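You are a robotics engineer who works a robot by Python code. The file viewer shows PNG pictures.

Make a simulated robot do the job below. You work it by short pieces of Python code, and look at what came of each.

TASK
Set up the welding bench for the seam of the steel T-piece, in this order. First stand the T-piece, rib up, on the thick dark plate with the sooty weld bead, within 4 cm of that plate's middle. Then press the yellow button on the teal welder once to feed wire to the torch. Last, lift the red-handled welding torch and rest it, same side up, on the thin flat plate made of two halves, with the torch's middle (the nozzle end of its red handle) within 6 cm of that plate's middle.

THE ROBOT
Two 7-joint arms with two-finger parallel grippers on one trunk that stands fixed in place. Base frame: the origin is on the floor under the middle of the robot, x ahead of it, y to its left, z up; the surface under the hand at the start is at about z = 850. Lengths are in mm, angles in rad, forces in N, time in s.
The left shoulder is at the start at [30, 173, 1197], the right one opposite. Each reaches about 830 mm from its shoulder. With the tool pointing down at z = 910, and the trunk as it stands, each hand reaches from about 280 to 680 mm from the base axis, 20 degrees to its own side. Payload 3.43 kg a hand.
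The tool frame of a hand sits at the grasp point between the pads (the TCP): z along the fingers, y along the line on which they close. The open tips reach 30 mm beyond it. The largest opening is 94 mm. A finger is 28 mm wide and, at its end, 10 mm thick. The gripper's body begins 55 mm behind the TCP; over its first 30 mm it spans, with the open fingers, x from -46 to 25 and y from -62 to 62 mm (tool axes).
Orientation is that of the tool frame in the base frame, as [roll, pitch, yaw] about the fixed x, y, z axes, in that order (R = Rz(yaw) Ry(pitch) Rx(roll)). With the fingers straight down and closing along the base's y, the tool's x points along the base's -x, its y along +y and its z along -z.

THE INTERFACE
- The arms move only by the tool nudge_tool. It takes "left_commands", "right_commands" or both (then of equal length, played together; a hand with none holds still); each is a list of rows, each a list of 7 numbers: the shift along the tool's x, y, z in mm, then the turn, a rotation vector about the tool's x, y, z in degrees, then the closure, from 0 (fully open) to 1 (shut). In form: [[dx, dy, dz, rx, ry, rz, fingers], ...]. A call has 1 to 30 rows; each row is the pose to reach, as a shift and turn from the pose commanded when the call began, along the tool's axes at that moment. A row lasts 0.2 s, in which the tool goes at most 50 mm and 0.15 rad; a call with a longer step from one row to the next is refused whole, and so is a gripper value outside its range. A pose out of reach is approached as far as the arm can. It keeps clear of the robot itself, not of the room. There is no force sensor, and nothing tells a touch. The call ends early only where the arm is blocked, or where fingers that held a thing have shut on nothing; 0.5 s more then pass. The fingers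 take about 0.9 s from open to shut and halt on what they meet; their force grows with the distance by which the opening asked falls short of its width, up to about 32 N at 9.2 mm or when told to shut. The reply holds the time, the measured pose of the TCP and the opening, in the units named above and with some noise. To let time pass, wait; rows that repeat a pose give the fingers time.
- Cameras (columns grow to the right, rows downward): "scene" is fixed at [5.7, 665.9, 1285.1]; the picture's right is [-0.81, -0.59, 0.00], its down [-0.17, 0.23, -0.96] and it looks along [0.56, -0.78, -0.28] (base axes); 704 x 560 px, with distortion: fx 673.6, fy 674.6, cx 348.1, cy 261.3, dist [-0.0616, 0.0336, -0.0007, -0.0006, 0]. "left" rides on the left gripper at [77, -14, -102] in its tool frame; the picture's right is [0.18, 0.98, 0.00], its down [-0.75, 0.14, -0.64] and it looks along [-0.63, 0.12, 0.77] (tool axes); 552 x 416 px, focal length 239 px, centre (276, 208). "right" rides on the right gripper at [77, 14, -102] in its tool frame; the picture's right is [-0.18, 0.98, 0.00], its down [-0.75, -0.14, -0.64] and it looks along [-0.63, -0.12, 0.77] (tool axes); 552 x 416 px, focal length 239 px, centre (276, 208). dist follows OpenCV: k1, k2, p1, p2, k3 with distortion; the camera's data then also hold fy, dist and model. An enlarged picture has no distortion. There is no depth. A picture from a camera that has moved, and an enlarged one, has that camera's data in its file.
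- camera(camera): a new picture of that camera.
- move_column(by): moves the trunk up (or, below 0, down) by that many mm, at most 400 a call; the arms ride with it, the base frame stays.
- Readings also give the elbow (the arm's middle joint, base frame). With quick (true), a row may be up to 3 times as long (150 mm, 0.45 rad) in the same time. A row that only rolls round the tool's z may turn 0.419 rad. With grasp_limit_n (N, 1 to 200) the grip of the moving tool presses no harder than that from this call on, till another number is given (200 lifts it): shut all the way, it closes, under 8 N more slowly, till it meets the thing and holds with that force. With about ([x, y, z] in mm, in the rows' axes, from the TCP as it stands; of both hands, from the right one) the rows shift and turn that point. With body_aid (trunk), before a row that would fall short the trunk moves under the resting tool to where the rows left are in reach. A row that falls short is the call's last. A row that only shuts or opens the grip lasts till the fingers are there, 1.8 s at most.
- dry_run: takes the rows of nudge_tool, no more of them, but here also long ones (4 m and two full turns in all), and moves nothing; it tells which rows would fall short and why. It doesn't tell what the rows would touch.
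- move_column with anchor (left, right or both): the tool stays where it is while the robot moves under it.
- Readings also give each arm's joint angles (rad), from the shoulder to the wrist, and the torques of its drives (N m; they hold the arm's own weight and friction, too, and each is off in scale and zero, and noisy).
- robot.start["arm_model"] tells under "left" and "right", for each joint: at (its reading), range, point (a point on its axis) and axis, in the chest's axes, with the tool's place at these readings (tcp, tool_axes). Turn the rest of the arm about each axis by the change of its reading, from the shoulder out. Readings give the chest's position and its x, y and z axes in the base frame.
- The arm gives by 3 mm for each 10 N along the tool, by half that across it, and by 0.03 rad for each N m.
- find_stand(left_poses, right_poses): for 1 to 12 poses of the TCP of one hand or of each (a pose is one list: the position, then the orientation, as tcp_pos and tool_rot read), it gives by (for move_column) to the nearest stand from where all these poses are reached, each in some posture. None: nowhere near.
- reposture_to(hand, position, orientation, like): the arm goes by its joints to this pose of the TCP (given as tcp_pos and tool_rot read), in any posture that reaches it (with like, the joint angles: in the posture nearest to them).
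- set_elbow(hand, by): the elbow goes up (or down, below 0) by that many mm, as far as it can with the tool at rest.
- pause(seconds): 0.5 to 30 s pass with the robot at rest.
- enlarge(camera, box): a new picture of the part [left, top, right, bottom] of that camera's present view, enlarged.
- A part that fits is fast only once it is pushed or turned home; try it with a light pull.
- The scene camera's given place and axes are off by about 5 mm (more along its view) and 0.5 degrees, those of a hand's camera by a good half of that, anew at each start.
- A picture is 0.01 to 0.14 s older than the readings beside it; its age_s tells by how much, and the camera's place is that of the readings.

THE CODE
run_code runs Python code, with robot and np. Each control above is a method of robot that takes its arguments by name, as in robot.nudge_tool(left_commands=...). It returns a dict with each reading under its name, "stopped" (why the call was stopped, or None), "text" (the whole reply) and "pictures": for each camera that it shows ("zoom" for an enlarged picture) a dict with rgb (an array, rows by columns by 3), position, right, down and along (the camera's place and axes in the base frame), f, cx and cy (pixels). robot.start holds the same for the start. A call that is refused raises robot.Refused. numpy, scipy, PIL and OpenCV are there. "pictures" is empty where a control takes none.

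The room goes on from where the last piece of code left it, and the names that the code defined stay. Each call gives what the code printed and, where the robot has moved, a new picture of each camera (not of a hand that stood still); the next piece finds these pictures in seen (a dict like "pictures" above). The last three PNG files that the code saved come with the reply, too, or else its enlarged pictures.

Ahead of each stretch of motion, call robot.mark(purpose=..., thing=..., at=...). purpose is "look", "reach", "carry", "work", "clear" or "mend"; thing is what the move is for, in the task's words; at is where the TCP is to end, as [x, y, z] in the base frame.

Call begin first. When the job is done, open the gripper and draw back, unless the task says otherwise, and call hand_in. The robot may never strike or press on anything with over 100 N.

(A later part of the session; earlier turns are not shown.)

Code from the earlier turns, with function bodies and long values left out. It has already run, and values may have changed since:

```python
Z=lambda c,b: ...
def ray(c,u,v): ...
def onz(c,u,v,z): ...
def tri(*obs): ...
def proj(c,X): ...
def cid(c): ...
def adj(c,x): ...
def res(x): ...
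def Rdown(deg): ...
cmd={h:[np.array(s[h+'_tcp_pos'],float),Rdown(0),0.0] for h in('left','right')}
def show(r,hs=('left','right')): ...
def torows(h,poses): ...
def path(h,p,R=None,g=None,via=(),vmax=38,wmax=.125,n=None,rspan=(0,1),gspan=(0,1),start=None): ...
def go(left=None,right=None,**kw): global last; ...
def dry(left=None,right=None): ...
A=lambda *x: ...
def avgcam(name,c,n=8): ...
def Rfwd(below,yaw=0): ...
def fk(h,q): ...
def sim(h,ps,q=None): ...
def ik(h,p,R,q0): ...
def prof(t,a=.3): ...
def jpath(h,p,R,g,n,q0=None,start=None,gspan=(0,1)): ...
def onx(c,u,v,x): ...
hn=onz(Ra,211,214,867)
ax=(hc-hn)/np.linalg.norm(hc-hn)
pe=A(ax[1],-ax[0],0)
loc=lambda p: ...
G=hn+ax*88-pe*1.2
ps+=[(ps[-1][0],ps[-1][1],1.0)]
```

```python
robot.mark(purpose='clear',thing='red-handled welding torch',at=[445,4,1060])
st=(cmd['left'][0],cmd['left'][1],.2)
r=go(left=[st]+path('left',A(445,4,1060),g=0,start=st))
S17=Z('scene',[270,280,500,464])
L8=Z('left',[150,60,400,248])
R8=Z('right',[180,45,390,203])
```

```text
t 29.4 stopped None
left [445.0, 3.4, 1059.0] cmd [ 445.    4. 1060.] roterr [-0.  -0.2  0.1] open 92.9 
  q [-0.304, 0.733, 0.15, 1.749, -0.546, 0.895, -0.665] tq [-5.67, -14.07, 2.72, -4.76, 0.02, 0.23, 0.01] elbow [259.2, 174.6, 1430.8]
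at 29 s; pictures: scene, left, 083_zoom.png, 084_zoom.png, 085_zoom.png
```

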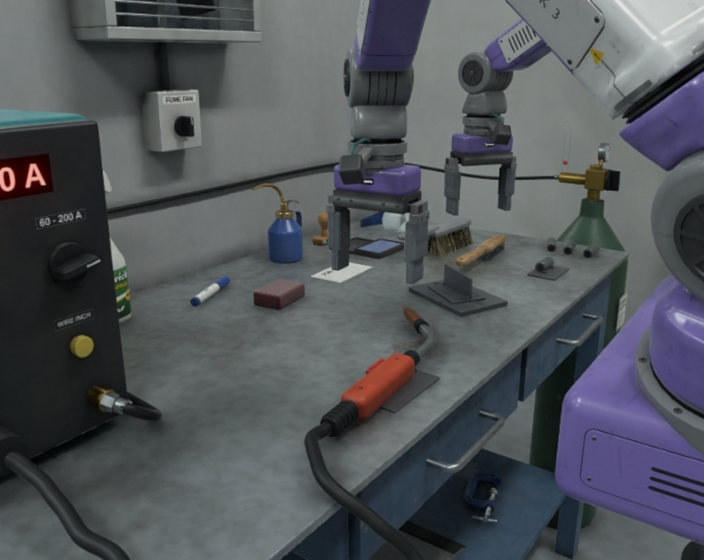

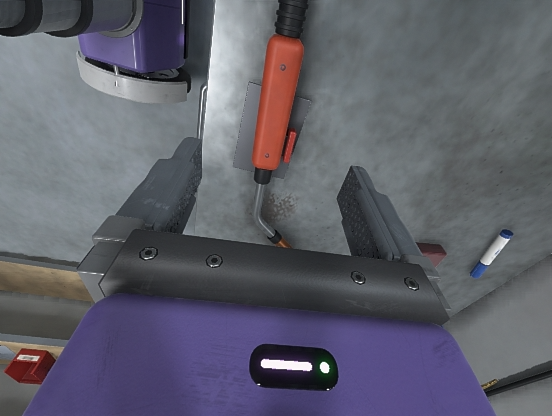

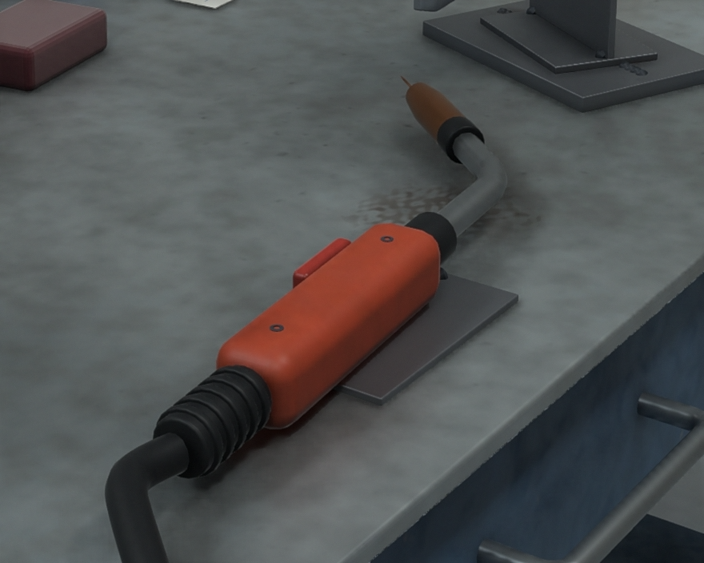

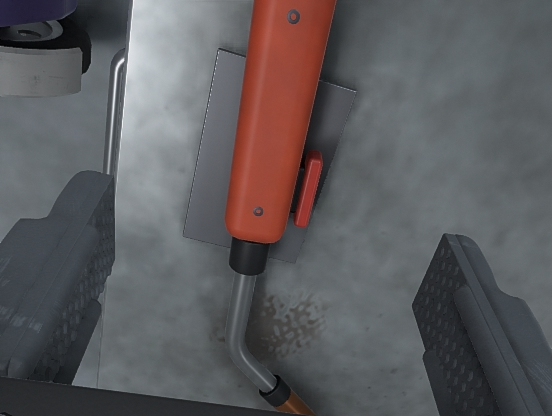

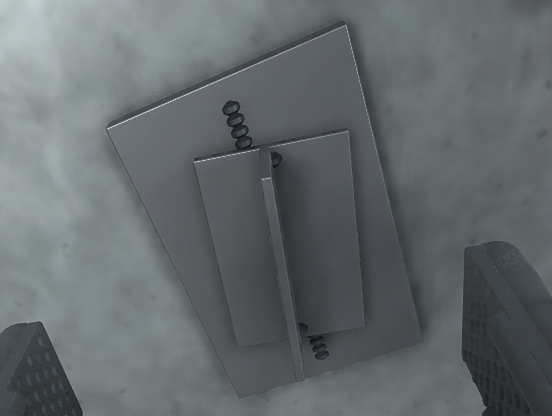

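```python
pl=np.mean([onz(R8,*u,860) for u in((107,128),(346,25),(421,343),(238,398))],0)
tp=np.mean([onz(R8,*u,865) for u in((194,160),(348,130),(364,327),(238,346))],0)
print('T offset',np.linalg.norm((pl-tp)[:2]))
th=np.mean([onz(L8,*u,853) for u in((218,49),(356,92),(295,263),(184,236))],0)
ne=onz(L8,251,242,884);print('thin',th,'nozzle end',ne,np.linalg.norm((th-ne)[:2]))
_=Z('scene',[0,100,200,300]);_=Z('scene',[0,280,200,440])
```

```text
T offset 2.2918600531459234
thin [450.3 -51.  853. ] nozzle end [452.6 -83.3 884. ] 32.37475368891101
at 29 s; pictures: 087_zoom.png, 088_zoom.png
```

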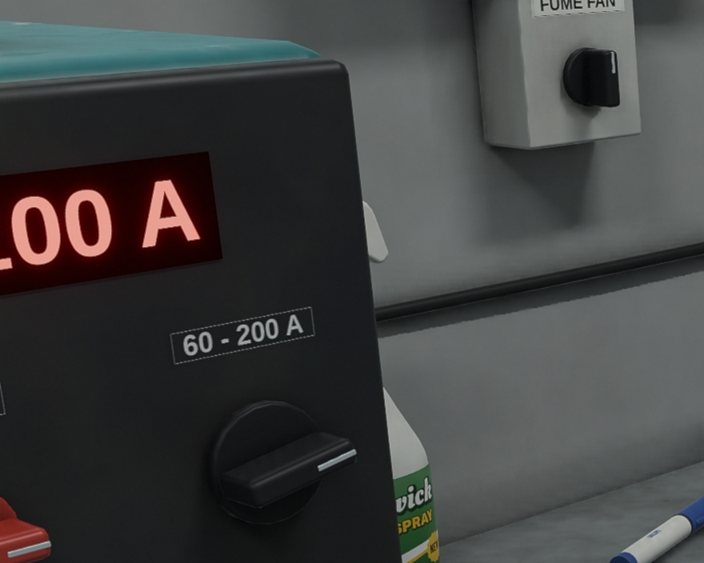

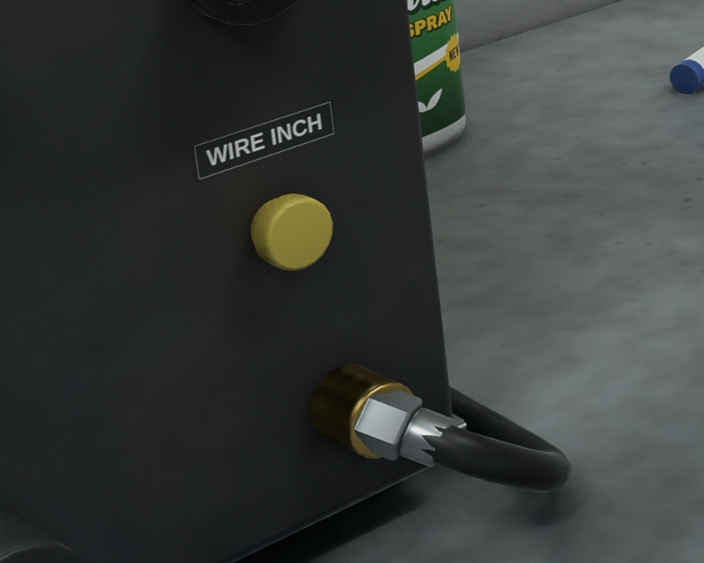

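Request:
hand_in()

```text
Handed in.
```

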